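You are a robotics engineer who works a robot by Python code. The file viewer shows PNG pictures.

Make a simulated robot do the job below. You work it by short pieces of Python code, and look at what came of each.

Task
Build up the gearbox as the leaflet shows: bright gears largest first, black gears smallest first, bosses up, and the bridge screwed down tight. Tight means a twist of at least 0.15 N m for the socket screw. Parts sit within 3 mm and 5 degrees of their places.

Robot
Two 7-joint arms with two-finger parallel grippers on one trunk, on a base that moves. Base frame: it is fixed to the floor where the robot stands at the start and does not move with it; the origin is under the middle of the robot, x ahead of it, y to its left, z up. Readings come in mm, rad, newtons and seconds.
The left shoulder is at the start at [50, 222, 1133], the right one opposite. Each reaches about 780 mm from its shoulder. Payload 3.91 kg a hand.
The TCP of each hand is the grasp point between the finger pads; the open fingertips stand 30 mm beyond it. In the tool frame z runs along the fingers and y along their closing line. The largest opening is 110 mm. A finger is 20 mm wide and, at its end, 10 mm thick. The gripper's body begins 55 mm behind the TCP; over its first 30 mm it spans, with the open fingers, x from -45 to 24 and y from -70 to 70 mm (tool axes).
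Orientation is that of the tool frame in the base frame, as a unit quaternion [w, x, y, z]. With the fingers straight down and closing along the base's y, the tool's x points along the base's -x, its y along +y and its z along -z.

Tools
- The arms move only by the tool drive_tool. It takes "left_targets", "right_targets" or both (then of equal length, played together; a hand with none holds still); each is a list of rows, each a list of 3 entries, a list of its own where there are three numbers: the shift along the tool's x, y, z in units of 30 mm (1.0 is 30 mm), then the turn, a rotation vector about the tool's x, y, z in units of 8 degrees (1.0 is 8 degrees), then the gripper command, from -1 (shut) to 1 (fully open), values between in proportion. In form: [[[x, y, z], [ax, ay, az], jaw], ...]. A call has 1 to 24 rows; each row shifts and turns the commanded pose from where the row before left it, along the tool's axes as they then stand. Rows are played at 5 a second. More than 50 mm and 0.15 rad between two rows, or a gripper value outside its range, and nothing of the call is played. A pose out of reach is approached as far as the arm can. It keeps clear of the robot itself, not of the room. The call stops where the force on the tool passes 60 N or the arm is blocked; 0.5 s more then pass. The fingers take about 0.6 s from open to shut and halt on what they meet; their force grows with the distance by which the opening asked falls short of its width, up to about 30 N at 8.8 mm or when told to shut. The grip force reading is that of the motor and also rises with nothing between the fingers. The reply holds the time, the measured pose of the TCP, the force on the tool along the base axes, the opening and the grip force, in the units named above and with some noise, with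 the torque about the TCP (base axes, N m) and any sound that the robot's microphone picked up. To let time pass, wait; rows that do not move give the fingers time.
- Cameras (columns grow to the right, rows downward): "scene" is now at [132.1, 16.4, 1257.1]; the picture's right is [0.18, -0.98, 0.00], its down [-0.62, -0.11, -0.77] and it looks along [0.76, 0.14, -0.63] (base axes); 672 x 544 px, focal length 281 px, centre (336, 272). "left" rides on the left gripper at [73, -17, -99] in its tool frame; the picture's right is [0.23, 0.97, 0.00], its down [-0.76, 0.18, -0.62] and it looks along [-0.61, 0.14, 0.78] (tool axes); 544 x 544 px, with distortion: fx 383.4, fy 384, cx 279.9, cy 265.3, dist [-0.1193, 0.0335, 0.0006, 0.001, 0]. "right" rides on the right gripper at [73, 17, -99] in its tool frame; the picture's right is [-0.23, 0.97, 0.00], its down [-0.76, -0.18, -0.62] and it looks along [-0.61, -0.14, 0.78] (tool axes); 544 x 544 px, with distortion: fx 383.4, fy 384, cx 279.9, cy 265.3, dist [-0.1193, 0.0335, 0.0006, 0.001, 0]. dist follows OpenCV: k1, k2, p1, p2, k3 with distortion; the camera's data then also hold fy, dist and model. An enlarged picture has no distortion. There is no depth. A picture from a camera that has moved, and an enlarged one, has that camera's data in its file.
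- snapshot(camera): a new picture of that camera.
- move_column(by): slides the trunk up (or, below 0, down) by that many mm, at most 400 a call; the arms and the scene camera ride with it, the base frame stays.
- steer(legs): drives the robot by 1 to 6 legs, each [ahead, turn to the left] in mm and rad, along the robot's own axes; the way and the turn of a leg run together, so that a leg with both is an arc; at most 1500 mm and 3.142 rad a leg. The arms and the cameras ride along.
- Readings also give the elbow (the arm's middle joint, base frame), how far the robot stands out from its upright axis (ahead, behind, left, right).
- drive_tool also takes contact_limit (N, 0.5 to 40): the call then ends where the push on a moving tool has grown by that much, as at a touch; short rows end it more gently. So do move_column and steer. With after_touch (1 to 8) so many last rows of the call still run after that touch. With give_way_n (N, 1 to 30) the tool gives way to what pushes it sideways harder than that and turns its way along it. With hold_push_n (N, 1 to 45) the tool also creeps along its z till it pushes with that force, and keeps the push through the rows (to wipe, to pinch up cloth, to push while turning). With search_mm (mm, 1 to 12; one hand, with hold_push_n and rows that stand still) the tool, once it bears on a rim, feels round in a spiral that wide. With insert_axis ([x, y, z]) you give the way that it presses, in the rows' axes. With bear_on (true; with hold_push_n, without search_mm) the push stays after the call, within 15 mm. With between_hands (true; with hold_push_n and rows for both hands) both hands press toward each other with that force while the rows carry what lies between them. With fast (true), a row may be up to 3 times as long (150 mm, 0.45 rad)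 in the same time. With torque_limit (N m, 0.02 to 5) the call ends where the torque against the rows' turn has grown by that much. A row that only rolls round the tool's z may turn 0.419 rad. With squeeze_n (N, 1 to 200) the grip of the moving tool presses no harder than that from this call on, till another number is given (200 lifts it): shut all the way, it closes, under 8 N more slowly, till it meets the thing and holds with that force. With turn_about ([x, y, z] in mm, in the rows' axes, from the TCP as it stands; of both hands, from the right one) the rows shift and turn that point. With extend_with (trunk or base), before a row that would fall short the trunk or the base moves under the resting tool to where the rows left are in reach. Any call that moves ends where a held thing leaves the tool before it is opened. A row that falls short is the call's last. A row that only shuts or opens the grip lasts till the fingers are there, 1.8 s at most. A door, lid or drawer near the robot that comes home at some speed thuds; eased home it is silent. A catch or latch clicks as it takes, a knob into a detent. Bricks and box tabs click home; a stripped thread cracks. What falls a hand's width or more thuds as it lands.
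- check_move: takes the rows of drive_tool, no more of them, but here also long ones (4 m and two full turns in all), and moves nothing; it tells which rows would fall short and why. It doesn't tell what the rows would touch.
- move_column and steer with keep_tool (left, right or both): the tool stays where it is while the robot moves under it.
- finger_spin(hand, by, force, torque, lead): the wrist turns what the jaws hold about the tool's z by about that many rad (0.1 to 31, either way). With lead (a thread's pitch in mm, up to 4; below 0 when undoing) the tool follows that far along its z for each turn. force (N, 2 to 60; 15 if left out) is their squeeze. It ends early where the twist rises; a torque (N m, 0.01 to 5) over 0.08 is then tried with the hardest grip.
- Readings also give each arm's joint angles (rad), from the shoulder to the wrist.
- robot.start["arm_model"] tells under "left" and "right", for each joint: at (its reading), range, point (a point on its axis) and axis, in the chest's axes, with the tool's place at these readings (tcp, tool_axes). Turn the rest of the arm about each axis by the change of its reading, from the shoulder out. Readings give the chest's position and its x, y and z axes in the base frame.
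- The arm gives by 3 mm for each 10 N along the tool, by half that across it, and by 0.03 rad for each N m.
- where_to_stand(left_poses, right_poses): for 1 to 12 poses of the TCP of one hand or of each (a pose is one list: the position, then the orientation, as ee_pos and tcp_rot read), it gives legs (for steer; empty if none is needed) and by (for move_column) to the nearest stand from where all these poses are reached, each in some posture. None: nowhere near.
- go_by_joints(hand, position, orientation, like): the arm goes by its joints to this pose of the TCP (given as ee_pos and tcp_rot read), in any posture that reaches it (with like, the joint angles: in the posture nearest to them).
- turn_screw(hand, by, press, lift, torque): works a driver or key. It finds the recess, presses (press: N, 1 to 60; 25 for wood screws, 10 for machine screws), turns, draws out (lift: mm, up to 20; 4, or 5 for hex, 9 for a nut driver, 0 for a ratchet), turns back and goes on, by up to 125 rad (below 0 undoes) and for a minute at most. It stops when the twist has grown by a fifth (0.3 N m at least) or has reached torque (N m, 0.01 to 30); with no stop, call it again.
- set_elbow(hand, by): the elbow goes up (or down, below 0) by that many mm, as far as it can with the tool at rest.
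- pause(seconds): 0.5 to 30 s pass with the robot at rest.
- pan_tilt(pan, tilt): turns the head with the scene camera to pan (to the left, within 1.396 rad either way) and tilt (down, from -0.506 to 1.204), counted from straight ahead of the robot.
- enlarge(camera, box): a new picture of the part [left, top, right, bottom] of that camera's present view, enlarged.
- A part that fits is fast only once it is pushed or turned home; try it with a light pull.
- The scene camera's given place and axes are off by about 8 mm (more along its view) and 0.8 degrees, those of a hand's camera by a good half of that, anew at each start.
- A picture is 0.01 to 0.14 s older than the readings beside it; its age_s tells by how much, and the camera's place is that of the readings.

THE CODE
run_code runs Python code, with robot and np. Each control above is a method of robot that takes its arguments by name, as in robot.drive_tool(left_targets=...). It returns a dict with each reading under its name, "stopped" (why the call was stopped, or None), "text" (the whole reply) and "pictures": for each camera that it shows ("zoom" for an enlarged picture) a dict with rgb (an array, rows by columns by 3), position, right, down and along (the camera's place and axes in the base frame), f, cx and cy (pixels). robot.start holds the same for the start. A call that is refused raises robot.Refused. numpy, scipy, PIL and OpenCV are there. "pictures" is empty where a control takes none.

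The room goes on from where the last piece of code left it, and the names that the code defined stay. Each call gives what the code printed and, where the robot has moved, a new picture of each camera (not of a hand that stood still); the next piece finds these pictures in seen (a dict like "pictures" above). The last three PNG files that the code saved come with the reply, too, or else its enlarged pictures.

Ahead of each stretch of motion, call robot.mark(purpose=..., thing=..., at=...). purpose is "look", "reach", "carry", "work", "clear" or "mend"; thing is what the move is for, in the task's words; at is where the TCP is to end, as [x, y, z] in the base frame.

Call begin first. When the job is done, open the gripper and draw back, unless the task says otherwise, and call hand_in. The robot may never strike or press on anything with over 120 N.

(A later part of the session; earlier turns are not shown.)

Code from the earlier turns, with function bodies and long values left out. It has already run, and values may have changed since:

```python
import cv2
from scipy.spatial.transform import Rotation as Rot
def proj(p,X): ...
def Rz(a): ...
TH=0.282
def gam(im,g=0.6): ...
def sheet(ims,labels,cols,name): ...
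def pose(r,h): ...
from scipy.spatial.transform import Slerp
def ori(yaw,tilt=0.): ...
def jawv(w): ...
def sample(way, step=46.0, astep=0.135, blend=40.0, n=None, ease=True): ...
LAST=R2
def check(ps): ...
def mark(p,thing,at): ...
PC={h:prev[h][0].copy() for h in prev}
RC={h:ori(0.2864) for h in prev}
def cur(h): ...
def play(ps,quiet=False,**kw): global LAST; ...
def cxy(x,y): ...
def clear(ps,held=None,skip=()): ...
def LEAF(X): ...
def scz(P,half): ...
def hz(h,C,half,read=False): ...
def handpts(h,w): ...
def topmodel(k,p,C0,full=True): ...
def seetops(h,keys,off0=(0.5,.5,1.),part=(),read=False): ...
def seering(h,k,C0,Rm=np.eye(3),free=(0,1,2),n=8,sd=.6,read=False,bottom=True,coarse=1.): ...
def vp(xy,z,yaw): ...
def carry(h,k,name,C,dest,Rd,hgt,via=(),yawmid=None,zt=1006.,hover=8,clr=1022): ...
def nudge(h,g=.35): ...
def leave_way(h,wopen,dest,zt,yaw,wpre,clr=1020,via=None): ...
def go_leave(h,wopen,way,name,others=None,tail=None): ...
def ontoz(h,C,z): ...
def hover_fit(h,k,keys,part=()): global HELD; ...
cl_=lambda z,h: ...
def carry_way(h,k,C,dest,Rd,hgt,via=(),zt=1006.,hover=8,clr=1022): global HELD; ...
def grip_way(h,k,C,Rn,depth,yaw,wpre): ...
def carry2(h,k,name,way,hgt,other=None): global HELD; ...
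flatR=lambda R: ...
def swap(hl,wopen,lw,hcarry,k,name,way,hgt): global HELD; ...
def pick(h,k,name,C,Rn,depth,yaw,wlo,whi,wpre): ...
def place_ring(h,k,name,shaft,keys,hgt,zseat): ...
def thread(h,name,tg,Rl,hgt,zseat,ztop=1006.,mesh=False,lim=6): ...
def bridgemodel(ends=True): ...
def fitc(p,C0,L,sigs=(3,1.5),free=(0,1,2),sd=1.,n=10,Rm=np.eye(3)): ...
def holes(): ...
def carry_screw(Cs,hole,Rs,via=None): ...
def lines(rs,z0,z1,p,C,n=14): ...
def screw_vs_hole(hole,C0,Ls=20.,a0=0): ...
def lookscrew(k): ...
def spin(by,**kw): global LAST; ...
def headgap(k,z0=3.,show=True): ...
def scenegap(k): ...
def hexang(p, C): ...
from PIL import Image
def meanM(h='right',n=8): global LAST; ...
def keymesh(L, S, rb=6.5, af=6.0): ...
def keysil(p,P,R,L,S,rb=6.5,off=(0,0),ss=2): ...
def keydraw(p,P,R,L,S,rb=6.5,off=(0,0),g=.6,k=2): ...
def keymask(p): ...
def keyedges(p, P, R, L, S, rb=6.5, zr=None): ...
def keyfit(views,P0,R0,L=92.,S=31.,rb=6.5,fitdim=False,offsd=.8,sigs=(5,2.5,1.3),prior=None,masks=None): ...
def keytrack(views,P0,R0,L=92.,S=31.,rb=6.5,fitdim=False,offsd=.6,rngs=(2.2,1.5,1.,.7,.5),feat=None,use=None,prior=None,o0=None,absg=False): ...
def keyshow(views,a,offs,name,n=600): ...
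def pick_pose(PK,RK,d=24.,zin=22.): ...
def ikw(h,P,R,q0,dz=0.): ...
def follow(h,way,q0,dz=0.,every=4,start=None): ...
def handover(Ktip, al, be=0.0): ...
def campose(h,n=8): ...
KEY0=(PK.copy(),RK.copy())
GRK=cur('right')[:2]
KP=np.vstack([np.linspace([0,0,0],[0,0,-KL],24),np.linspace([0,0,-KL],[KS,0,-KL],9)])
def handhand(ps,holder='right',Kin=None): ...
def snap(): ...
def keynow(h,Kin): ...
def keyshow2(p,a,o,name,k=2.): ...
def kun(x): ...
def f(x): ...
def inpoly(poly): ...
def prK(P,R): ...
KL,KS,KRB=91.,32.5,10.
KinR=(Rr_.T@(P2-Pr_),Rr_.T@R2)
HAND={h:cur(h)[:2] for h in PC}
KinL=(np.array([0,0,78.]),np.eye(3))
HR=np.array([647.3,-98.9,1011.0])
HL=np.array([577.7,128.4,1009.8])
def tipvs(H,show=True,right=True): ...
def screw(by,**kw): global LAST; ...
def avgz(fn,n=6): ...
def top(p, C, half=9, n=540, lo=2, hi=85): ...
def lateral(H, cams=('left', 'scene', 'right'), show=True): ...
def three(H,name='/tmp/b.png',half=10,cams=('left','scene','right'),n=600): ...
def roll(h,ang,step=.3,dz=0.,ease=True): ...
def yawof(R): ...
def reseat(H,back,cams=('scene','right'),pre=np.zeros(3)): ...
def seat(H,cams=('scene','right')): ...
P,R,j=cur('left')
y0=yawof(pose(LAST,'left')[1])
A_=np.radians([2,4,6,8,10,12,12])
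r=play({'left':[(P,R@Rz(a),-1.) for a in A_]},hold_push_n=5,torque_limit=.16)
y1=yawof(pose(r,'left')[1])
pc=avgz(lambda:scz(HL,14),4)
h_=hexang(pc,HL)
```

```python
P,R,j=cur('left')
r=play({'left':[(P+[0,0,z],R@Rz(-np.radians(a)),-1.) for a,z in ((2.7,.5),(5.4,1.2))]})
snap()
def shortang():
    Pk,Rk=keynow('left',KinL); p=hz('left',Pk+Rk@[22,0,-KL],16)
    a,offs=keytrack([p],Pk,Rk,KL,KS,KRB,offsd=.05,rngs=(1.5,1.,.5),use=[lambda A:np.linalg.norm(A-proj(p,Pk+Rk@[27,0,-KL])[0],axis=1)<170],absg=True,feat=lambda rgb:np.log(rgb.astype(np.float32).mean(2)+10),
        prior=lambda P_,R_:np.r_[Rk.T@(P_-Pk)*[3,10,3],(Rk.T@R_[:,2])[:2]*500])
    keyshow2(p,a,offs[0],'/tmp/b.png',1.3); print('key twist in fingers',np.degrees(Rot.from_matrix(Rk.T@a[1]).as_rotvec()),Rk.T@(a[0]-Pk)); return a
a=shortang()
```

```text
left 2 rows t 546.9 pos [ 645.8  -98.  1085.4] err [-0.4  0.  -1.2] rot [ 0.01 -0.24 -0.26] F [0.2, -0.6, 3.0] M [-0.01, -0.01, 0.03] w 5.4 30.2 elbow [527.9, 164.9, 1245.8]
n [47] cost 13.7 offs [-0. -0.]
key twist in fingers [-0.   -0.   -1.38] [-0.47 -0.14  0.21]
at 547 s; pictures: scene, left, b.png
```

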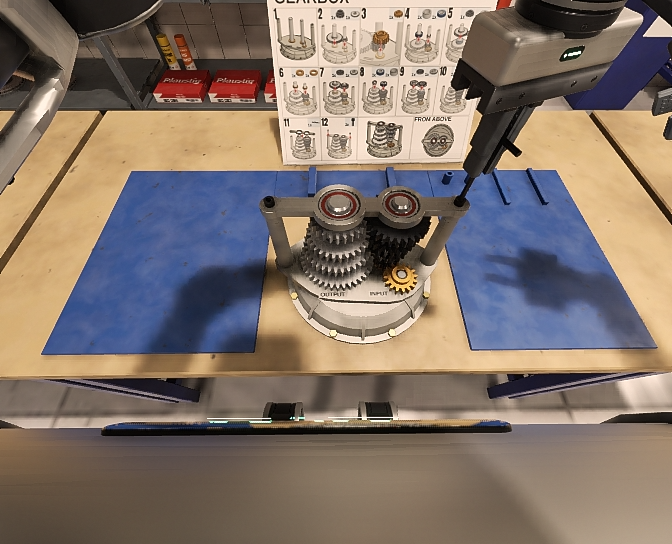

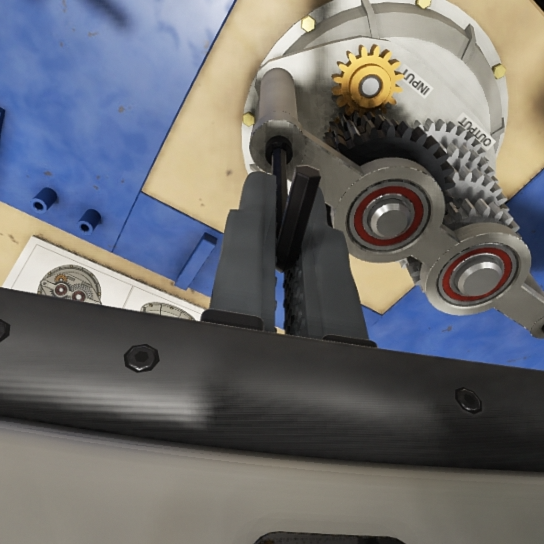

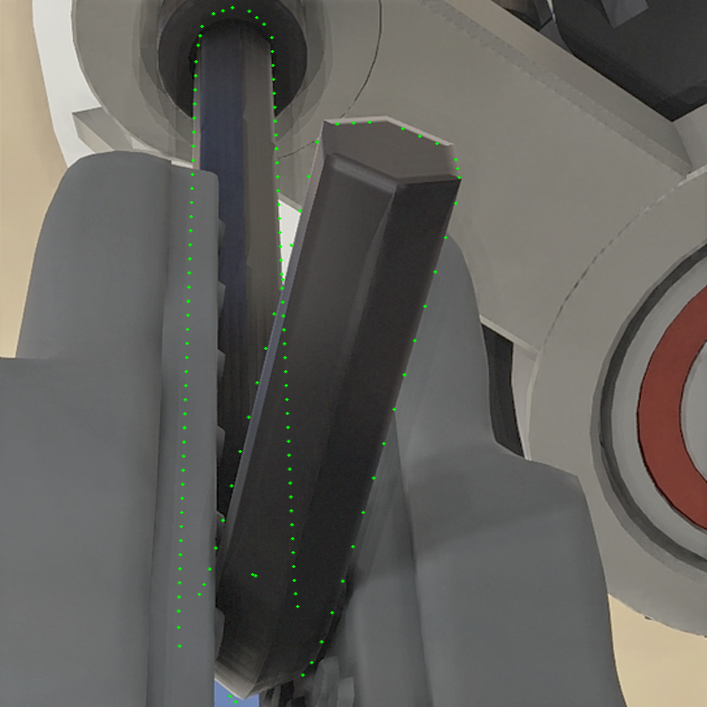

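```python
PC['left']=np.array([645.8,-98.0,1084.8]); RC['left']=Rot.from_matrix([pose(LAST,'left')[1],RC['left']]).mean().as_matrix(); P,R,_=cur('left'); print(np.degrees(R[:2,2]),yawof(R))
Rv=ori(np.radians(101.5)); Pv=np.array([576.4,129.0,1094.])
first=[(P+[0,0,4],R,-1.),(P+[0,0,11],R,-1.)]
sl=Slerp([0,1],Rot.from_matrix([R,Rv]))
rest=sample([first[-1],(P+[-3,10,28],sl(.08).as_matrix(),-1),(Pv+[3,-10,20],sl(.92).as_matrix(),-1),(Pv,Rv,-1)],step=34,blend=25)
ps={'left':first+rest}; print(len(ps['left']),check(ps)); print(clear({'left':rest},{'left':KP+KinL[0]},skip=('headR','br17','br16','br15','postR')))
print(np.array([p[0]+p[1]@KinL[0] for p in ps['left']]).round())
mark('carry','hex key',Pv); r=play(ps); print(yawof(pose(r,'left')[1]),r['left_joint angles'],[l for l in LAST['text'].split('\n') if 'allow' in l])
snap(); Pm,_=campose('left',1); PC['left']=(Pm+pose(r,'left')[0])/2
d=lateral(HL); three(HL+[0,0,2])
```

```text
[-0.3  -0.19] 37.070460230457634
12 every row is in reach
{'left': [(('held', 'headL'), 5.5), (('held', 'br0'), 13.5), (('held', 'br1'), 13.5), (('held', 'br2'), 20.1), (('held', 'postL'), 25.0)]}
[[ 645.  -98. 1011.]
 [ 645.  -98. 1018.]
 [ 644.  -92. 1028.]
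 [ 637.  -71. 1035.]
 [ 628.  -40. 1035.]
 [ 619.  -11. 1035.]
 [ 610.   19. 1035.]
 [ 601.   49. 1036.]
 [ 592.   78. 1036.]
 [ 582.  110. 1035.]
 [ 578.  124. 1025.]
 [ 576.  129. 1016.]]
left 12 rows t 549.7 pos [ 575.1  129.6 1092.7] err [-1.3  0.6 -1.3] rot [ 0.18 -0.15  0.11] F [0.2, 0.0, -0.2] M [0.03, -0.05, 0.0] w 5.4 29.7 elbow [440.1, 383.6, 1260.6]
101.60684687943535 [1.955, 0.524, -1.578, 1.955, -1.196, 1.618, -0.218] ["left joints allow a turn about the tool's z of: [2.793, -3.84]"]
left mean [ 576.67  128.07 1093.29] sd [0. 0. 0.] vs PC [ 0.27 -0.93 -0.71] rot vs RC [ 0.15 -0.16 -0.01]
left dir [0.91 0.4 ] head -0.6 6.4 key 0.4 off 0.49
scene dir [ 0.56 -0.83] head 0.28 6.5 key 0.36 off 1.3
right dir [0.98 0.19] head 0.52 6.4 key 1.28 off 0.94
head - tip [ 1.03 -0.9 ] res [ 0.09  0.02 -0.1 ]
at 550 s; pictures: scene, left, a.png, b.png
```

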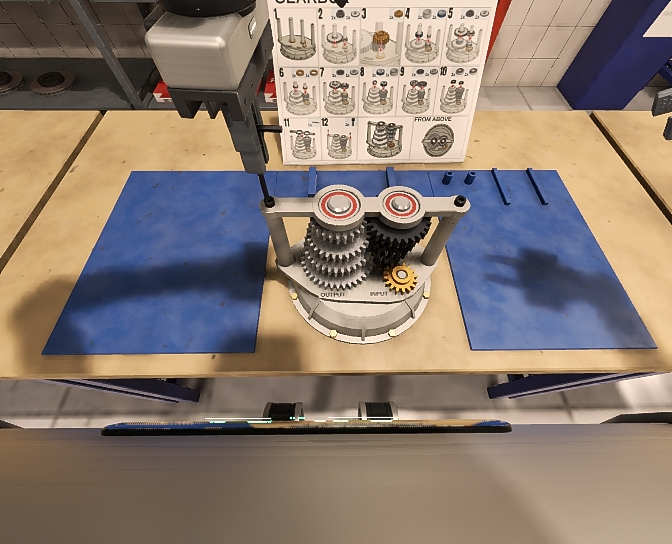

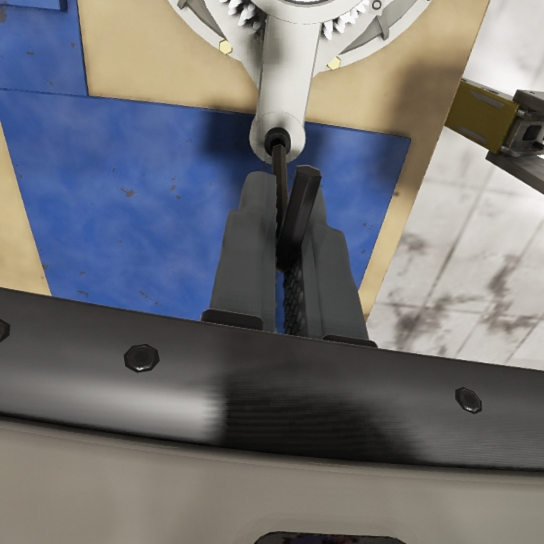

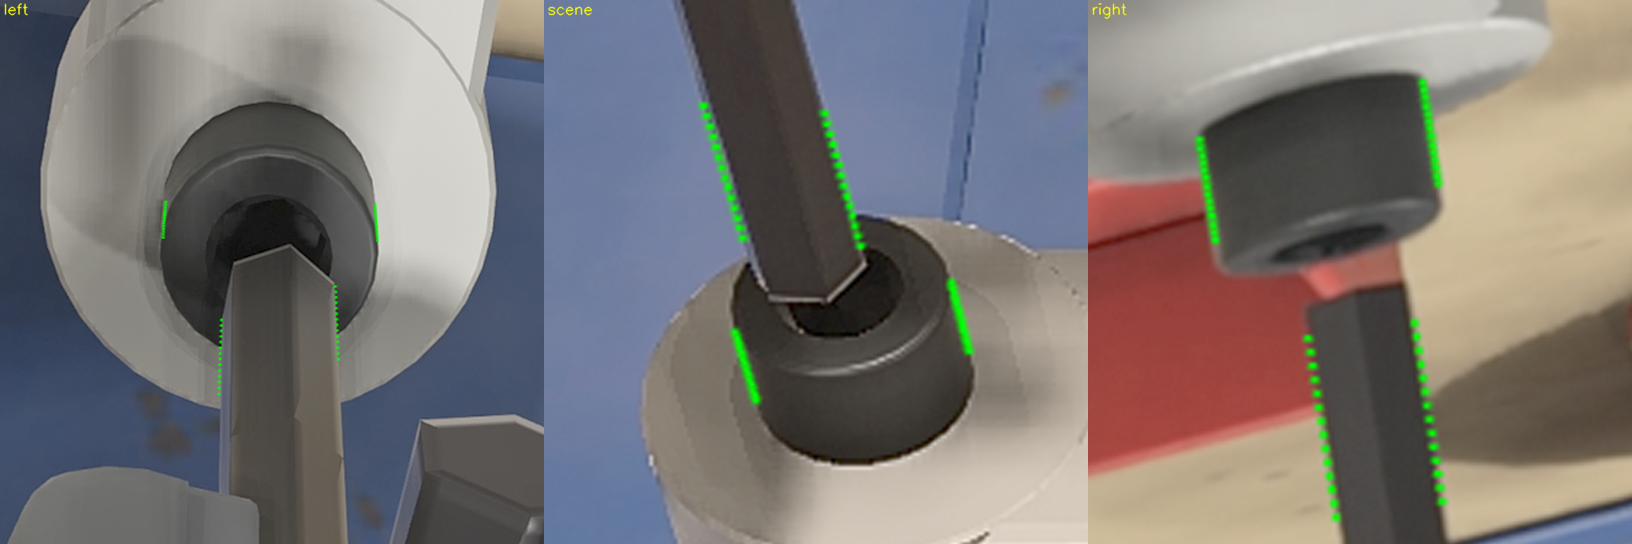

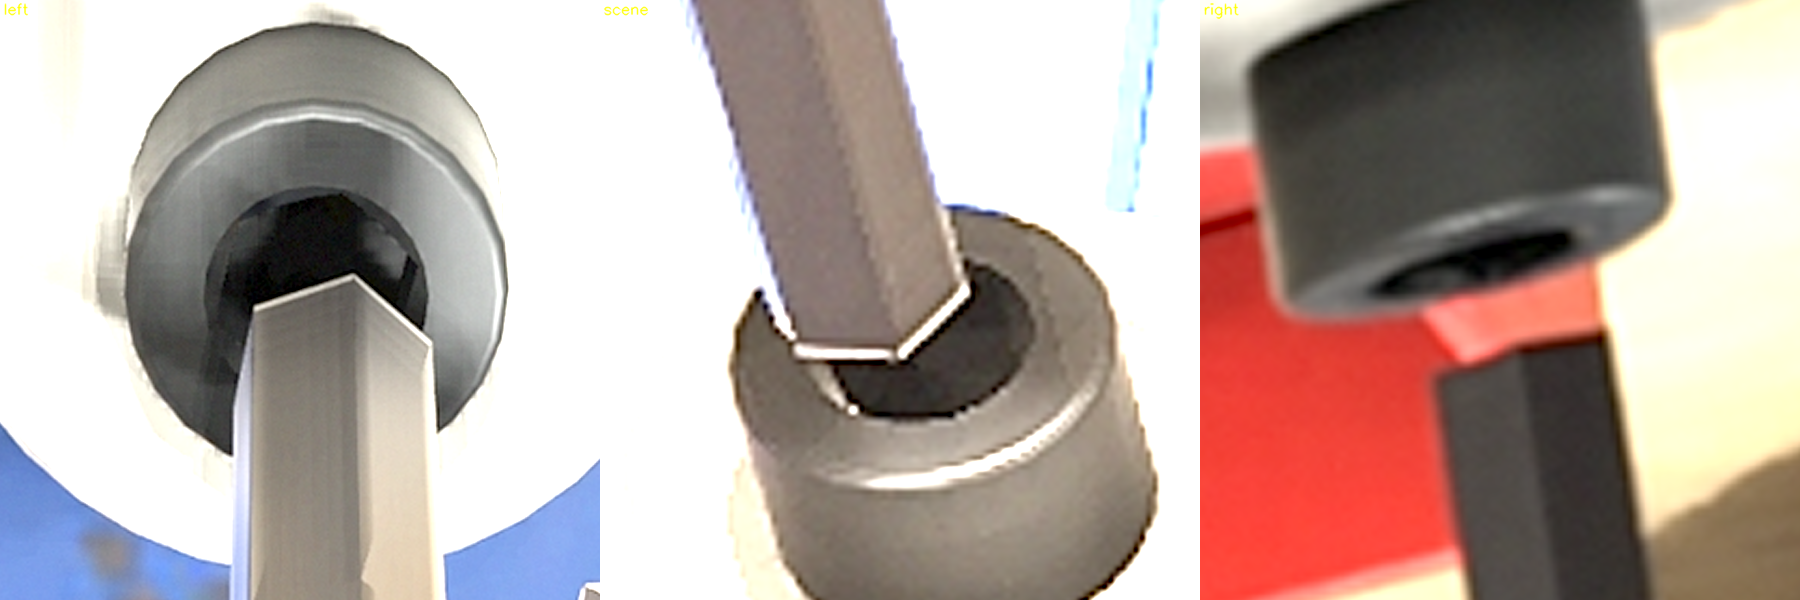

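```python
P,R,_=cur('left'); mark('work','socket screw',P+d-[0,0,8]); play({'left':[(P+d+[0,0,-2],R,-1.)]}); snap()
seat(HL,cams=('left','scene','right')); three(HL+[0,0,1])
```

```text
left 1 rows t 550.1 pos [ 578.   128.2 1090.7] err [ 1.09  0.27 -0.3 ] rot [ 0.09 -0.07 -0.05] F [0.7, 0.0, -0.4] M [0.02, 0.04, -0.02] w 5.4 30.2 elbow [439.6, 384.1, 1261.4]
left dir [0.91 0.41] head -0.44 6.4 key 0.4 off 0.07
scene dir [ 0.56 -0.83] head 0.08 6.4 key 0.0 off 0.14
right dir [0.98 0.19] head 0.52 6.4 key 1.28 off 0.1
head - tip [ 0.12 -0.09] res [ 0.  0. -0.]
left 4 rows t 551.3 pos [ 577.6  129.  1086. ] err [ 0.6   1.13 -5.  ] rot [ 0.1  -0.23  0.11] F [0.3, 0.3, 2.5] M [0.03, 0.02, 0.02] w 5.4 29.8 elbow [443.5, 387.2, 1259.1]
left mean [ 577.49  127.19 1084.54] sd [0. 0. 0.] vs PC [-0.11 -1.81 -1.46] rot vs RC [ 0.13 -0.22  0.07]
sank 5.728797055688801
at 551 s; pictures: scene, left, a.png, b.png
```

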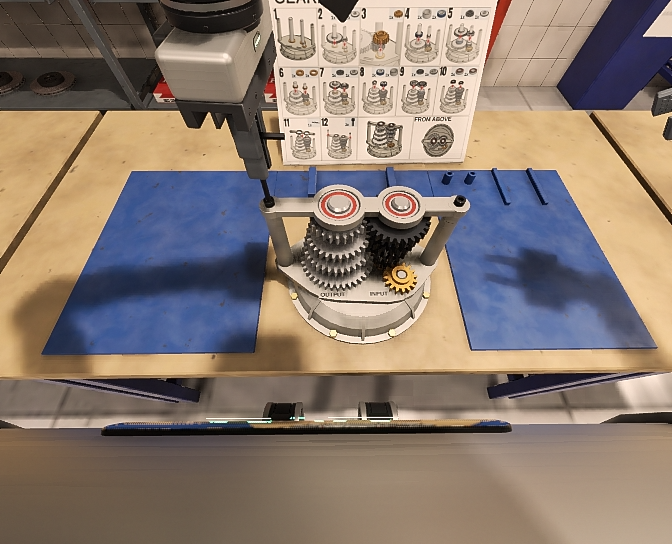

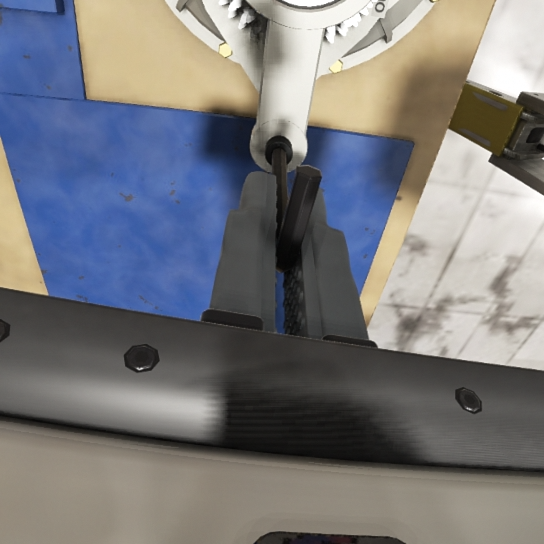

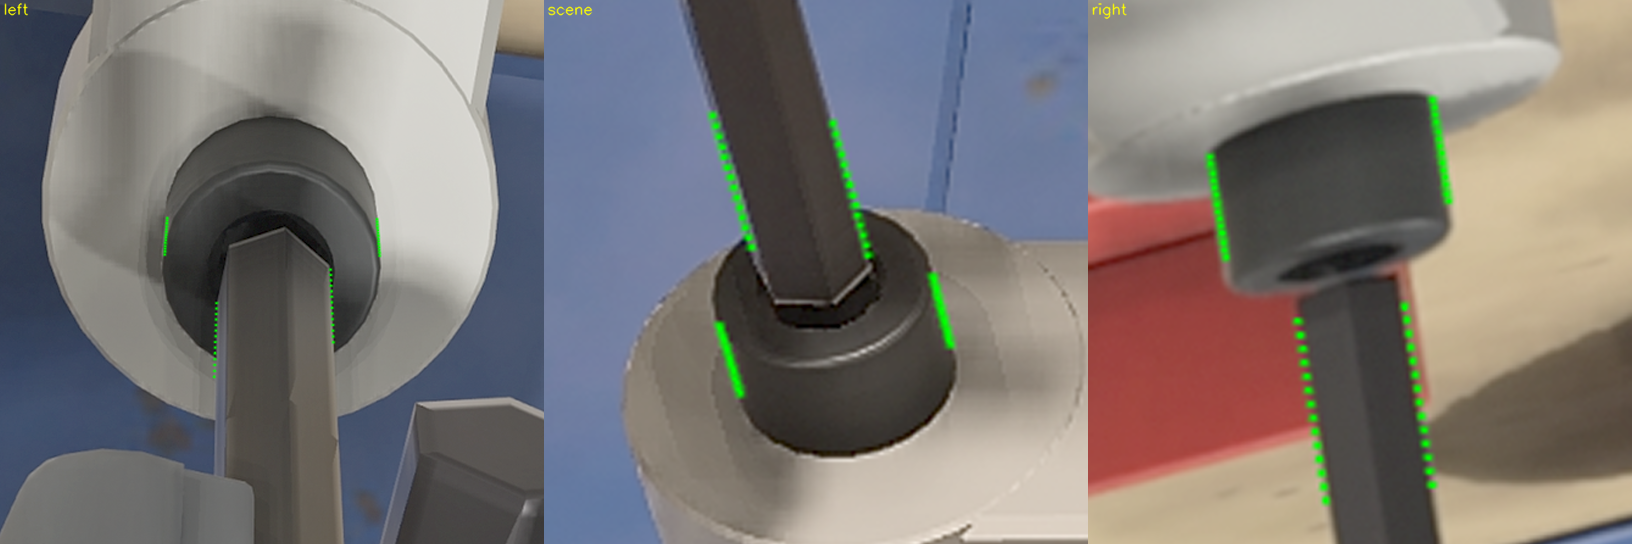

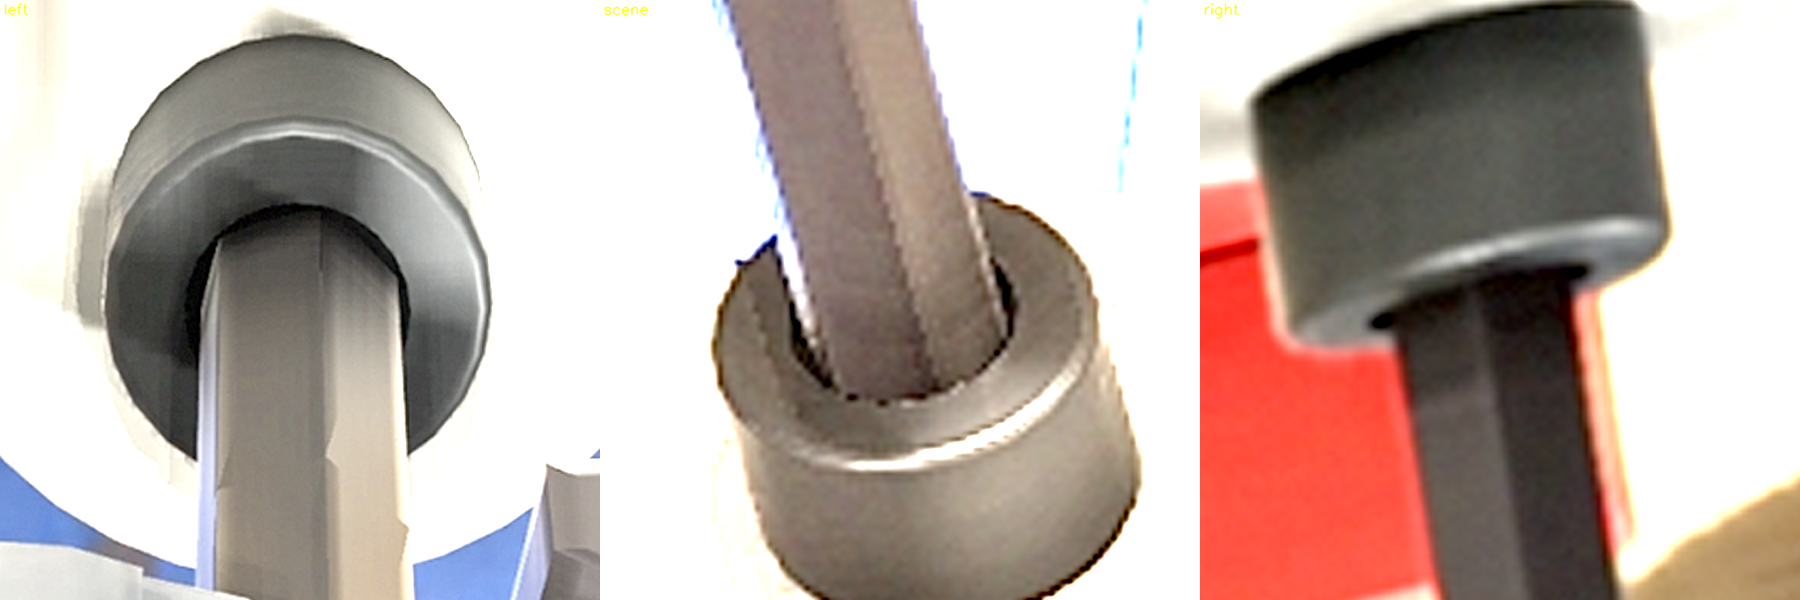

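```python
P,R,j=cur('left'); y0=yawof(pose(LAST,'left')[1])
A_=np.cumsum([.06]*24)
r=play({'left':[(P,R@Rz(a),-1.) for a in A_]},hold_push_n=6,torque_limit=.27); y1=yawof(pose(r,'left')[1]); print('turned',(y0-y1)%360,y1,r['left_joint angles'])
snap(); three(HL+[0,0,-1],half=12); a=shortang()
```

```text
left 24 rows t 555.3 pos [ 577.9  128.8 1085.7] err [0.36 0.7  0.43] rot [-0.06  0.35 55.57] F [0.4, -0.4, -0.1] M [-0.01, 0.03, 0.04] w 5.5 30.0 elbow [446.0, 384.2, 1245.7]
STOPPED stopped in row 9 (left hand): the torque grew by the amount asked; the commanded pose is now the measured one
['stopped in row 9 (left hand): the torque grew by the amount asked; the commanded pose is now the measured one']
turned 27.04173762429113 74.56500702597259 [1.883, 0.527, -1.527, 1.958, -1.237, 1.649, -0.675]
n [46] cost 13.8 offs [-0. -0.]
key twist in fingers [ 0.01 -0.03 -2.18] [-0.3  -0.13  0.18]
at 555 s; pictures: scene, left, b.png
```

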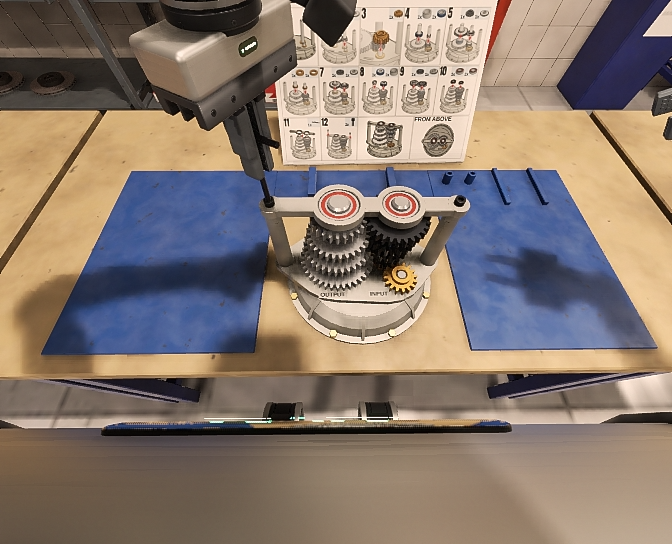

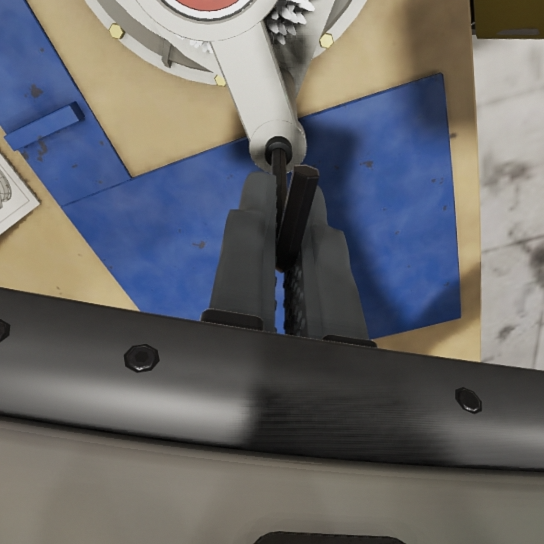

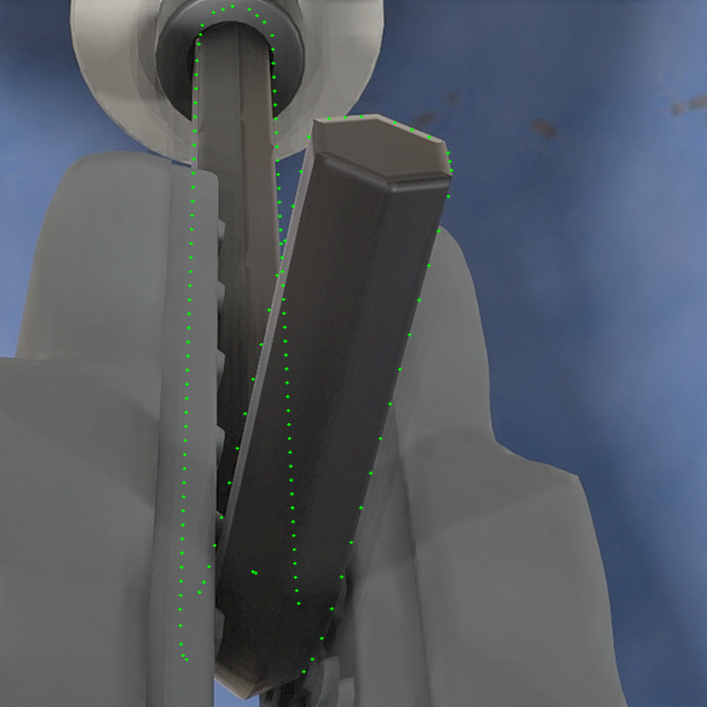

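```python
RC['left']=pose(LAST,'left')[1]; P,R,j=cur('left'); y0=yawof(R)
A_=np.radians([2,4,6,8,10,12,14,14])
r=play({'left':[(P,R@Rz(a),-1.) for a in A_]},hold_push_n=5,torque_limit=.38); y1=yawof(pose(r,'left')[1]); print('turned',(y0-y1)%360,y1)
meanM('left',2)
snap(); three(HL+[0,0,-1],name='/tmp/a.png',half=12); a=shortang()
```

```text
left 8 rows t 557.9 pos [ 577.9  128.6 1085.7] err [ 0.  -0.2  0. ] rot [-0.06 -0.03  0.52] F [-0.2, 0.4, 4.2] M [-0.06, 0.3, 0.37] w 5.7 29.4 elbow [450.4, 385.3, 1240.7]
turned 13.482574953590735 61.082432072381856
t 558.9 Mz [0.3  0.31] M [-0.06  0.29  0.3 ] sd [0.01 0.01 0.01] F [-0.26  0.32  4.34]
n [21] cost 6.7 offs [0. 0.]
key twist in fingers [ 0.09  0.01 -1.94] [-0.04  0.04 -0.05]
at 559 s; pictures: scene, left, a.png, b.png
```

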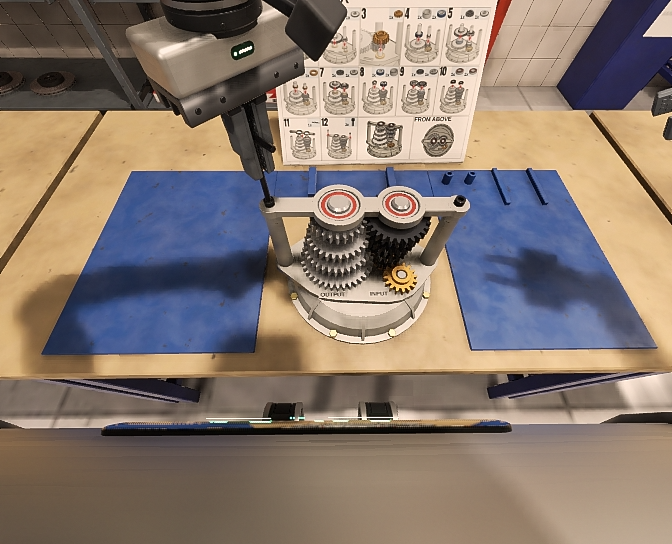

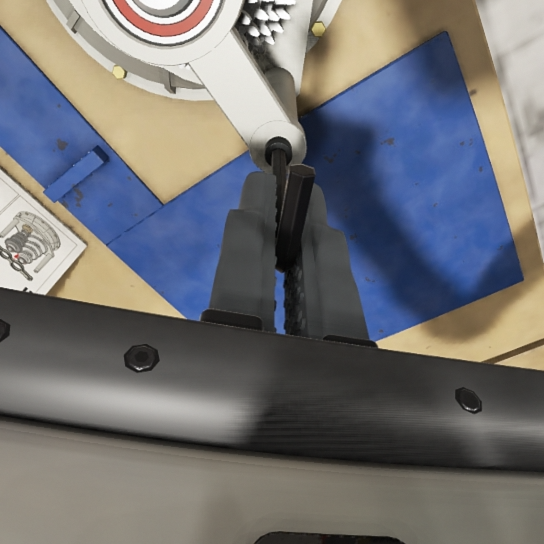

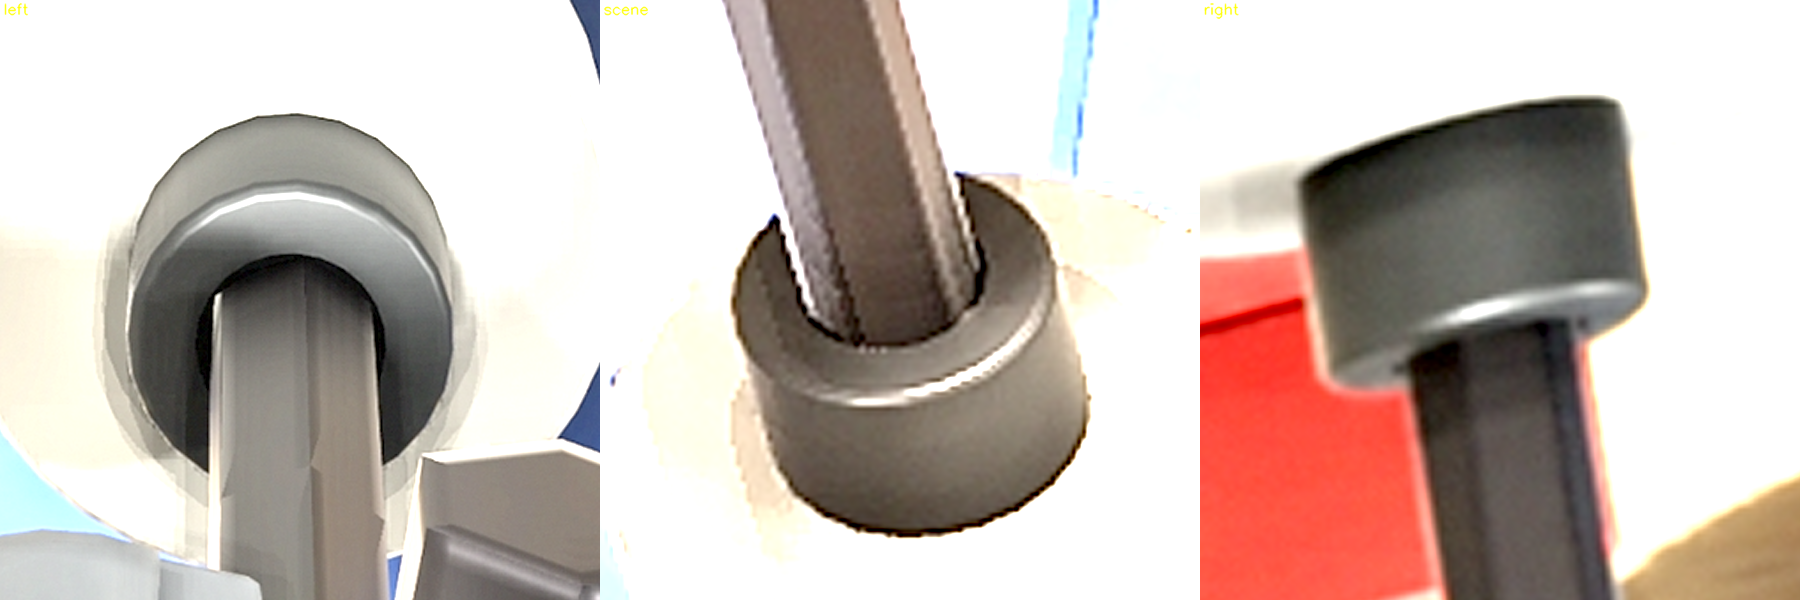

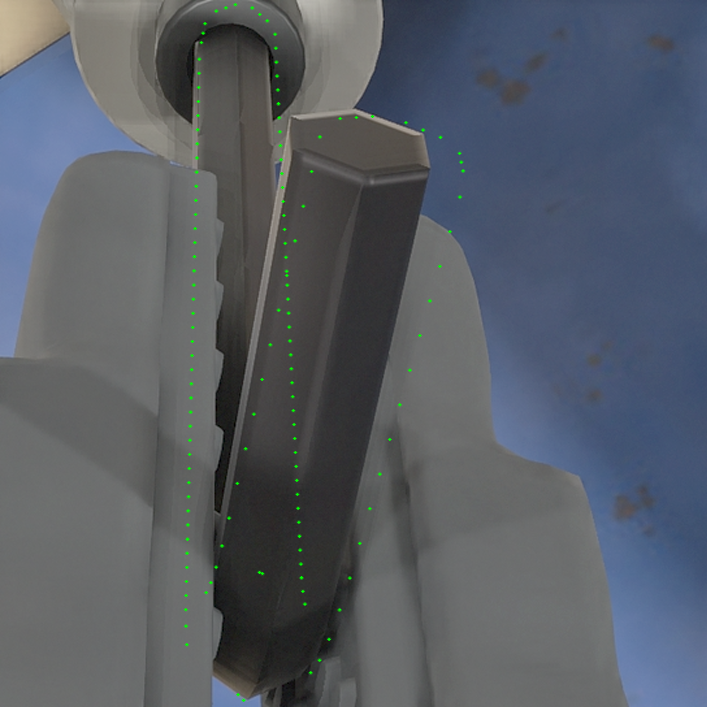

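```python
P,R,j=cur('left'); R1=R@Rz(-np.radians(5.3)); mark('clear','socket screw',P+[0,0,11])
r=play({'left':[(P+[0,0,.5],R@Rz(-np.radians(2.7)),-1.),(P+[0,0,1.2],R1,-1.)]})
print(r['left_torque'])
if abs(r['left_torque'][2])<.12:
    PC['left']=np.array([577.7,128.5,1085.2]); P,R,_=cur('left'); Ph,Rh=HAND['left']; Pr_,Rr_=HAND['right']
    PC['right']=(PC['right']*0+pose(LAST,'right')[0]+campose('right',1)[0]+np.array([696.8,-264.3,1127.9])+np.array([696.4,-264.,1128.]))/4
    first=[(P+[0,0,4],R,-1.),(P+[0,0,12],R,-1.)]; sl=Slerp([0,1],Rot.from_matrix([R,Rh]))
    pl_=first+sample([first[-1],(P+[3,-8,36],sl(.1).as_matrix(),-1),(Ph,Rh,-1)],step=34,blend=40)
    jw=jawv(28); pr_=sample([cur('right'),(Pr_-Rr_[:,2]*60,Rr_,jw),(Pr_,Rr_,jw)],step=22,blend=40)
    n=len(pl_)+3; pr_=[cur('right')]*(n-len(pr_))+pr_; pl_+=[pl_[-1]]*3
    ps={'left':pl_,'right':pr_}; print(n,handhand(ps,'left',KinL)); print(check(ps)); print(clear({'left':pl_[3:]},{'left':KP+KinL[0]},skip=('headL','br0','br1','br2','postL')))
    print(np.array([np.r_[p[0]+p[1]@KinL[0],q[0]] for p,q in zip(ps['left'],ps['right'])]).round())
```

```text
left 2 rows t 559.7 pos [ 578.   128.5 1085.6] err [ 0.1 -0.1 -1.3] rot [ 0.02  0.01 -0.2 ] F [1.1, -0.1, 1.7] M [0.02, -0.02, -0.01] w 5.7 30.0 elbow [450.1, 387.4, 1242.1]
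[0.02, -0.02, -0.01]
right mean [ 695.5  -265.23 1128.32] sd [0. 0. 0.] vs PC [0.18 0.15 0.74] rot vs RC [0.01 0.08 0.11]
19 [[280. 282. 286. 294. 297. 288. 273. 261. 251. 232. 198. 159. 120.  80.  48.  26.  15.  14.  14.]
 [346. 346. 344. 343. 334. 318. 304. 285. 265. 236. 200. 161. 124.  87.  56.  33.  17.  10.  10.]]
every row is in reach
{'left': [(('held', 'br3'), 27.5), (('held', 'out'), 39.5), (('held', 'br4'), 40.4), (('held', 'ringL'), 42.6), (('held', 'br5'), 43.2)]}
[[ 577.  128. 1011.  696. -265. 1128.]
 [ 577.  128. 1019.  696. -265. 1128.]
 [ 580.  124. 1028.  696. -265. 1128.]
 [ 584.  117. 1036.  696. -265. 1128.]
 [ 592.  103. 1042.  696. -265. 1128.]
 [ 603.   80. 1045.  696. -265. 1128.]
 [ 614.   60. 1047.  696. -265. 1128.]
 [ 623.   41. 1048.  696. -265. 1128.]
 [ 631.   22. 1050.  696. -265. 1128.]
 [ 639.    3. 1052.  694. -255. 1128.]
 [ 646.  -16. 1054.  691. -237. 1128.]
 [ 653.  -35. 1055.  687. -216. 1127.]
 [ 660.  -53. 1057.  683. -195. 1127.]
 [ 666.  -72. 1060.  679. -172. 1126.]
 [ 670.  -85. 1061.  676. -151. 1122.]
 [ 672.  -90. 1062.  674. -133. 1115.]
 [ 672.  -90. 1062.  673. -116. 1106.]
 [ 672.  -90. 1062.  672. -102. 1097.]
 [ 672.  -90. 1062.  672.  -97. 1094.]]
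at 560 s; pictures: scene, left
```

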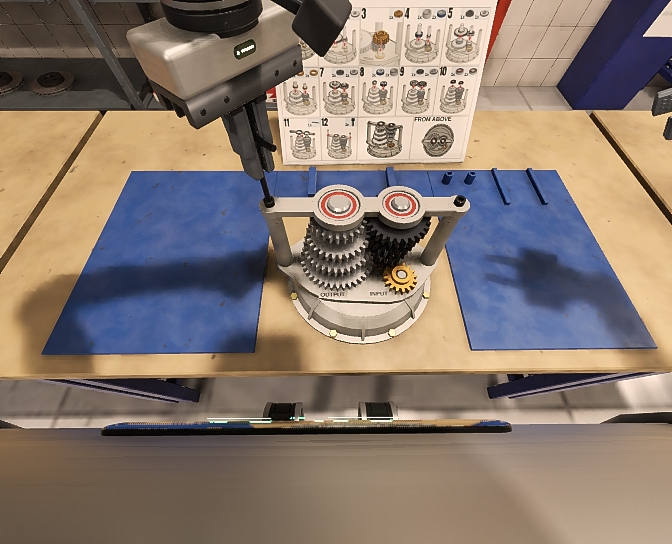

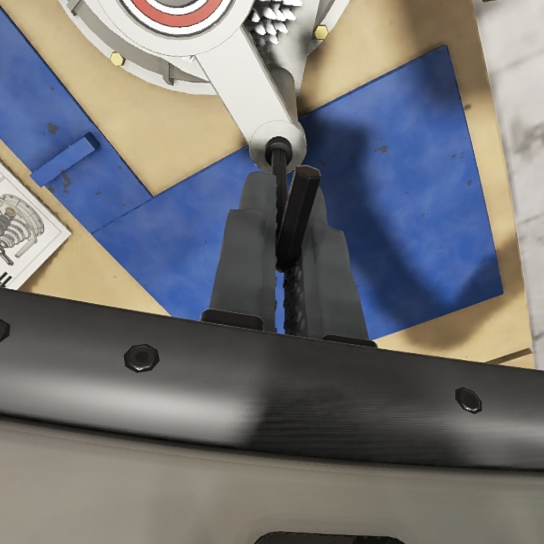

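```python
mark('carry','hex key',Ph); r=play(ps); snap()
for h in ('left','right'): campose(h,1)
Pk,Rk=keynow('right',KinR); Ck=Pk+Rk@[5,0,-35]
vs=[hz('right',Ck,50),scz(Ck,55),hz('left',Pk+Rk@[5,0,-30],36)]
keyshow(vs,(Pk,Rk,KL,KS,KRB),[0,0,0],'/tmp/a.png',600)
```

```text
left 19 rows t 563.8 pos [ 670.   -48.9 1125.7] err [-0.4   0.58 -2.4 ] rot [-0.27 -0.02  0.17] F [-0.5, 0.5, -0.3] M [0.02, -0.03, 0.0] w 5.7 29.9 elbow [523.6, 279.9, 1185.5]
right 19 rows t 563.8 pos [ 671.2  -95.4 1093.9] err [-1.08  1.21  0.18] rot [ 0.04 -0.05  0.  ] F [-0.4, 0.7, 0.1] M [-0.01, 0.03, -0.01] w 28.1 0.1 elbow [522.8, -491.6, 1140.1]
left mean [ 668.4   -48.1  1126.42] sd [0. 0. 0.] vs PC [-2.    1.38 -1.67] rot vs RC [-0.34 -0.02  0.14]
right mean [ 672.55  -95.21 1094.63] sd [0. 0. 0.] vs PC [0.27 1.4  0.91] rot vs RC [-0.08  0.04  0.13]
at 564 s; pictures: scene, right, left, a.png
```

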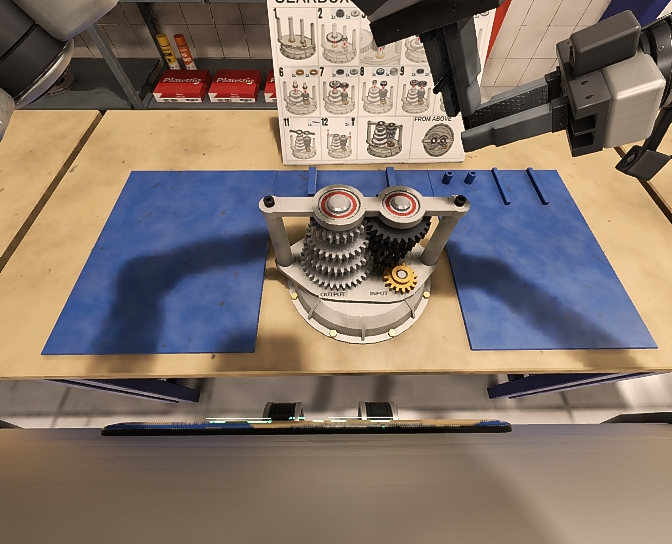

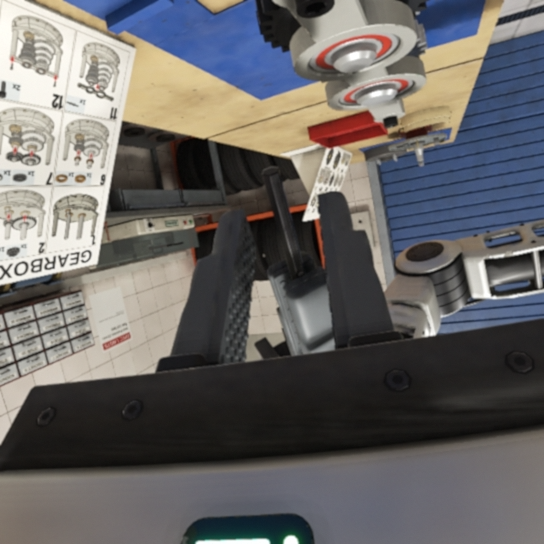

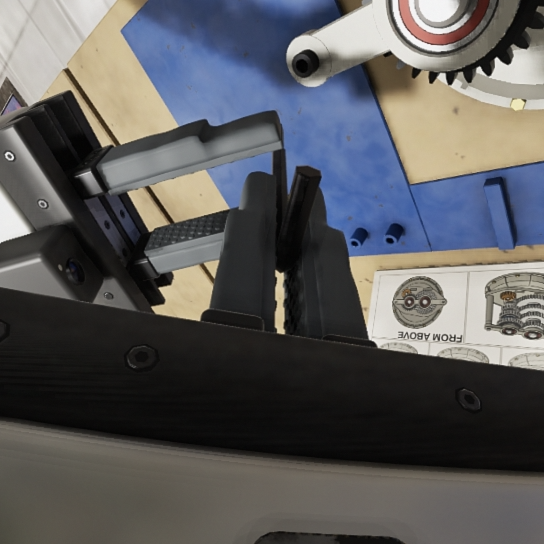

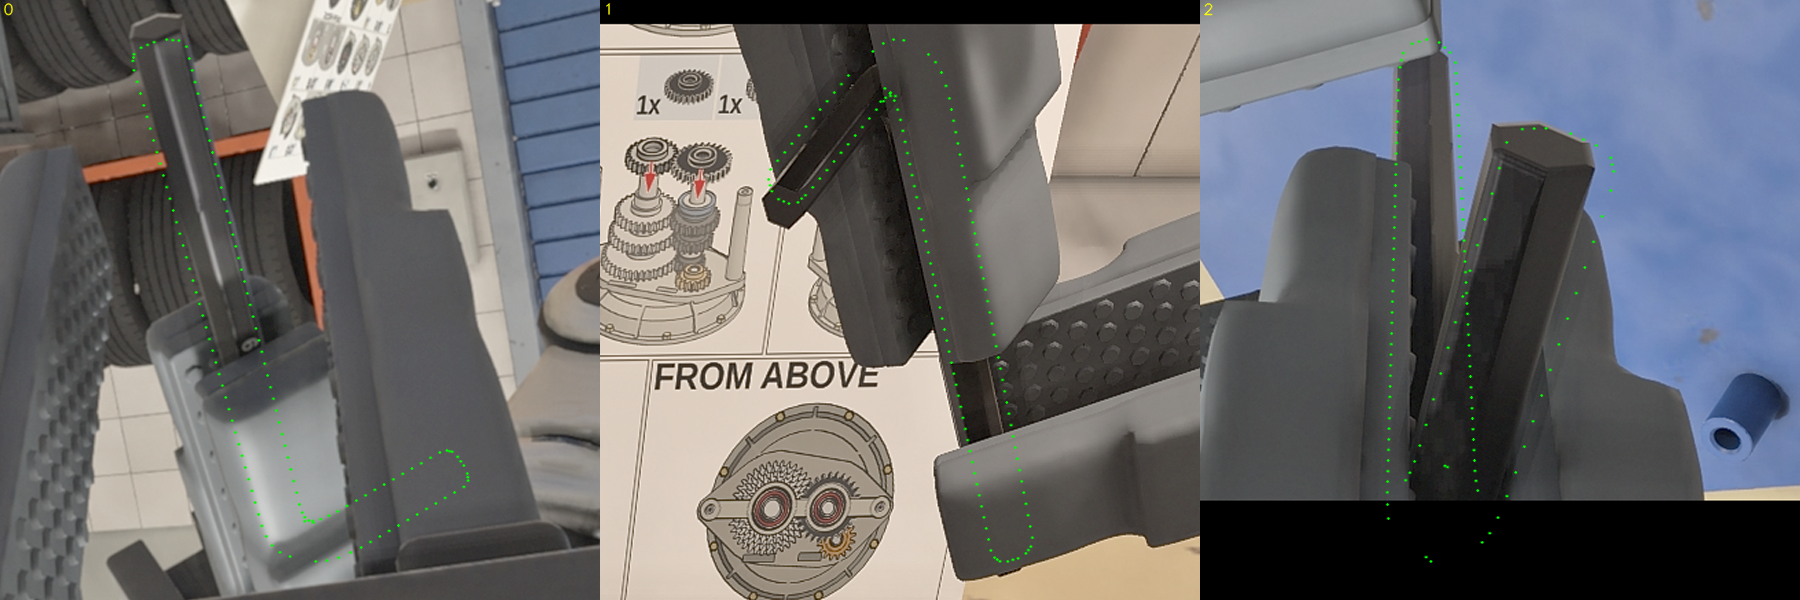

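```python
Pq,Rq,_=cur('right'); mark('reach','hex key',Pq); r=play({'right':[(Pq,Rq,-1.)]},squeeze_n=200); print(r['left_contact_force'],r['left_torque'],r['left_gripper_width'])
snap(); vR2=hz('right',Pk+Rk@[8,0,-40],50); Image.fromarray(cv2.resize(gam(vR2['rgb'],.55),None,fx=2,fy=2,interpolation=cv2.INTER_CUBIC)).save('/tmp/a.png')
for h in ('left','right'):
    Pm,Rm_=campose(h,1); Pq,Rq=pose(LAST,h); PC[h]=PC[h]+.7*((Pm+Pq)/2-PC[h]); RC[h]=Rot.from_rotvec(.6*Rot.from_matrix([Rm_@RC[h].T,Rq@RC[h].T]).as_rotvec().mean(0)).as_matrix()@RC[h]
KinR2=(KinR[0]+[2.8,0,.6],KinR[1])
# put-back pose: the key as it lay
Rb=GRK[1]; Pb=GRK[0]+Rb@(KinR[0]-KinR2[0]); print(Pb,Pb+Rb@KinR2[0],KEY0[0])
Pl_,Rl_,_=cur('left'); Pr_,Rr_,_=cur('right'); jl=jawv(30)
PLend=np.r_[cxy(300,330),1090.]; RLend=ori(TH-.1); sl2=Slerp([0,1],Rot.from_matrix([Rl_,RLend]))
pl_=sample([(Pl_,Rl_,jl),(Pl_-Rl_[:,2]*75,Rl_,jl),(np.r_[cxy(340,130),1150.],sl2(.6).as_matrix(),jawv(60)),(PLend,RLend,jawv(90))],step=36,blend=[35,120])
sl=Slerp([0,1],Rot.from_matrix([Rb,Rr_])); Ppre=Pb+[-2,0,22]
pr_=sample([(Pr_,Rr_,-1),(np.r_[cxy(520,-400),1045.],sl(.5).as_matrix(),-1),(Ppre+[-4,0,20],sl(.04).as_matrix(),-1),(Ppre,Rb,-1)],astep=.138,blend=[150,20]); print(len(pl_),len(pr_))
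```

```text
right 1 rows t 564.4 pos [ 671.   -95.5 1093.9] err [-1.28  1.11  0.18] rot [ 0.11 -0.12 -0.04] F [0.1, 0.4, -0.6] M [0.02, -0.01, 0.05] w 4.9 29.7 elbow [522.8, -491.6, 1140.1]
[0.0, 0.0, 0.2] [-0.01, 0.03, -0.01] 5.7
left mean [ 668.51  -47.83 1126.35] sd [0. 0. 0.] vs PC [-1.89  1.65 -1.74] rot vs RC [-0.34  0.03  0.12]
right mean [ 672.31  -95.2  1094.64] sd [0. 0. 0.] vs PC [0.02 1.41 0.92] rot vs RC [-0.08 -0.04  0.19]
[ 918.59 -288.87  860.63] [ 916.79 -262.22  837.84] [ 918.31 -261.98  836.72]
16 22
at 564 s; pictures: scene, right, a.png
```

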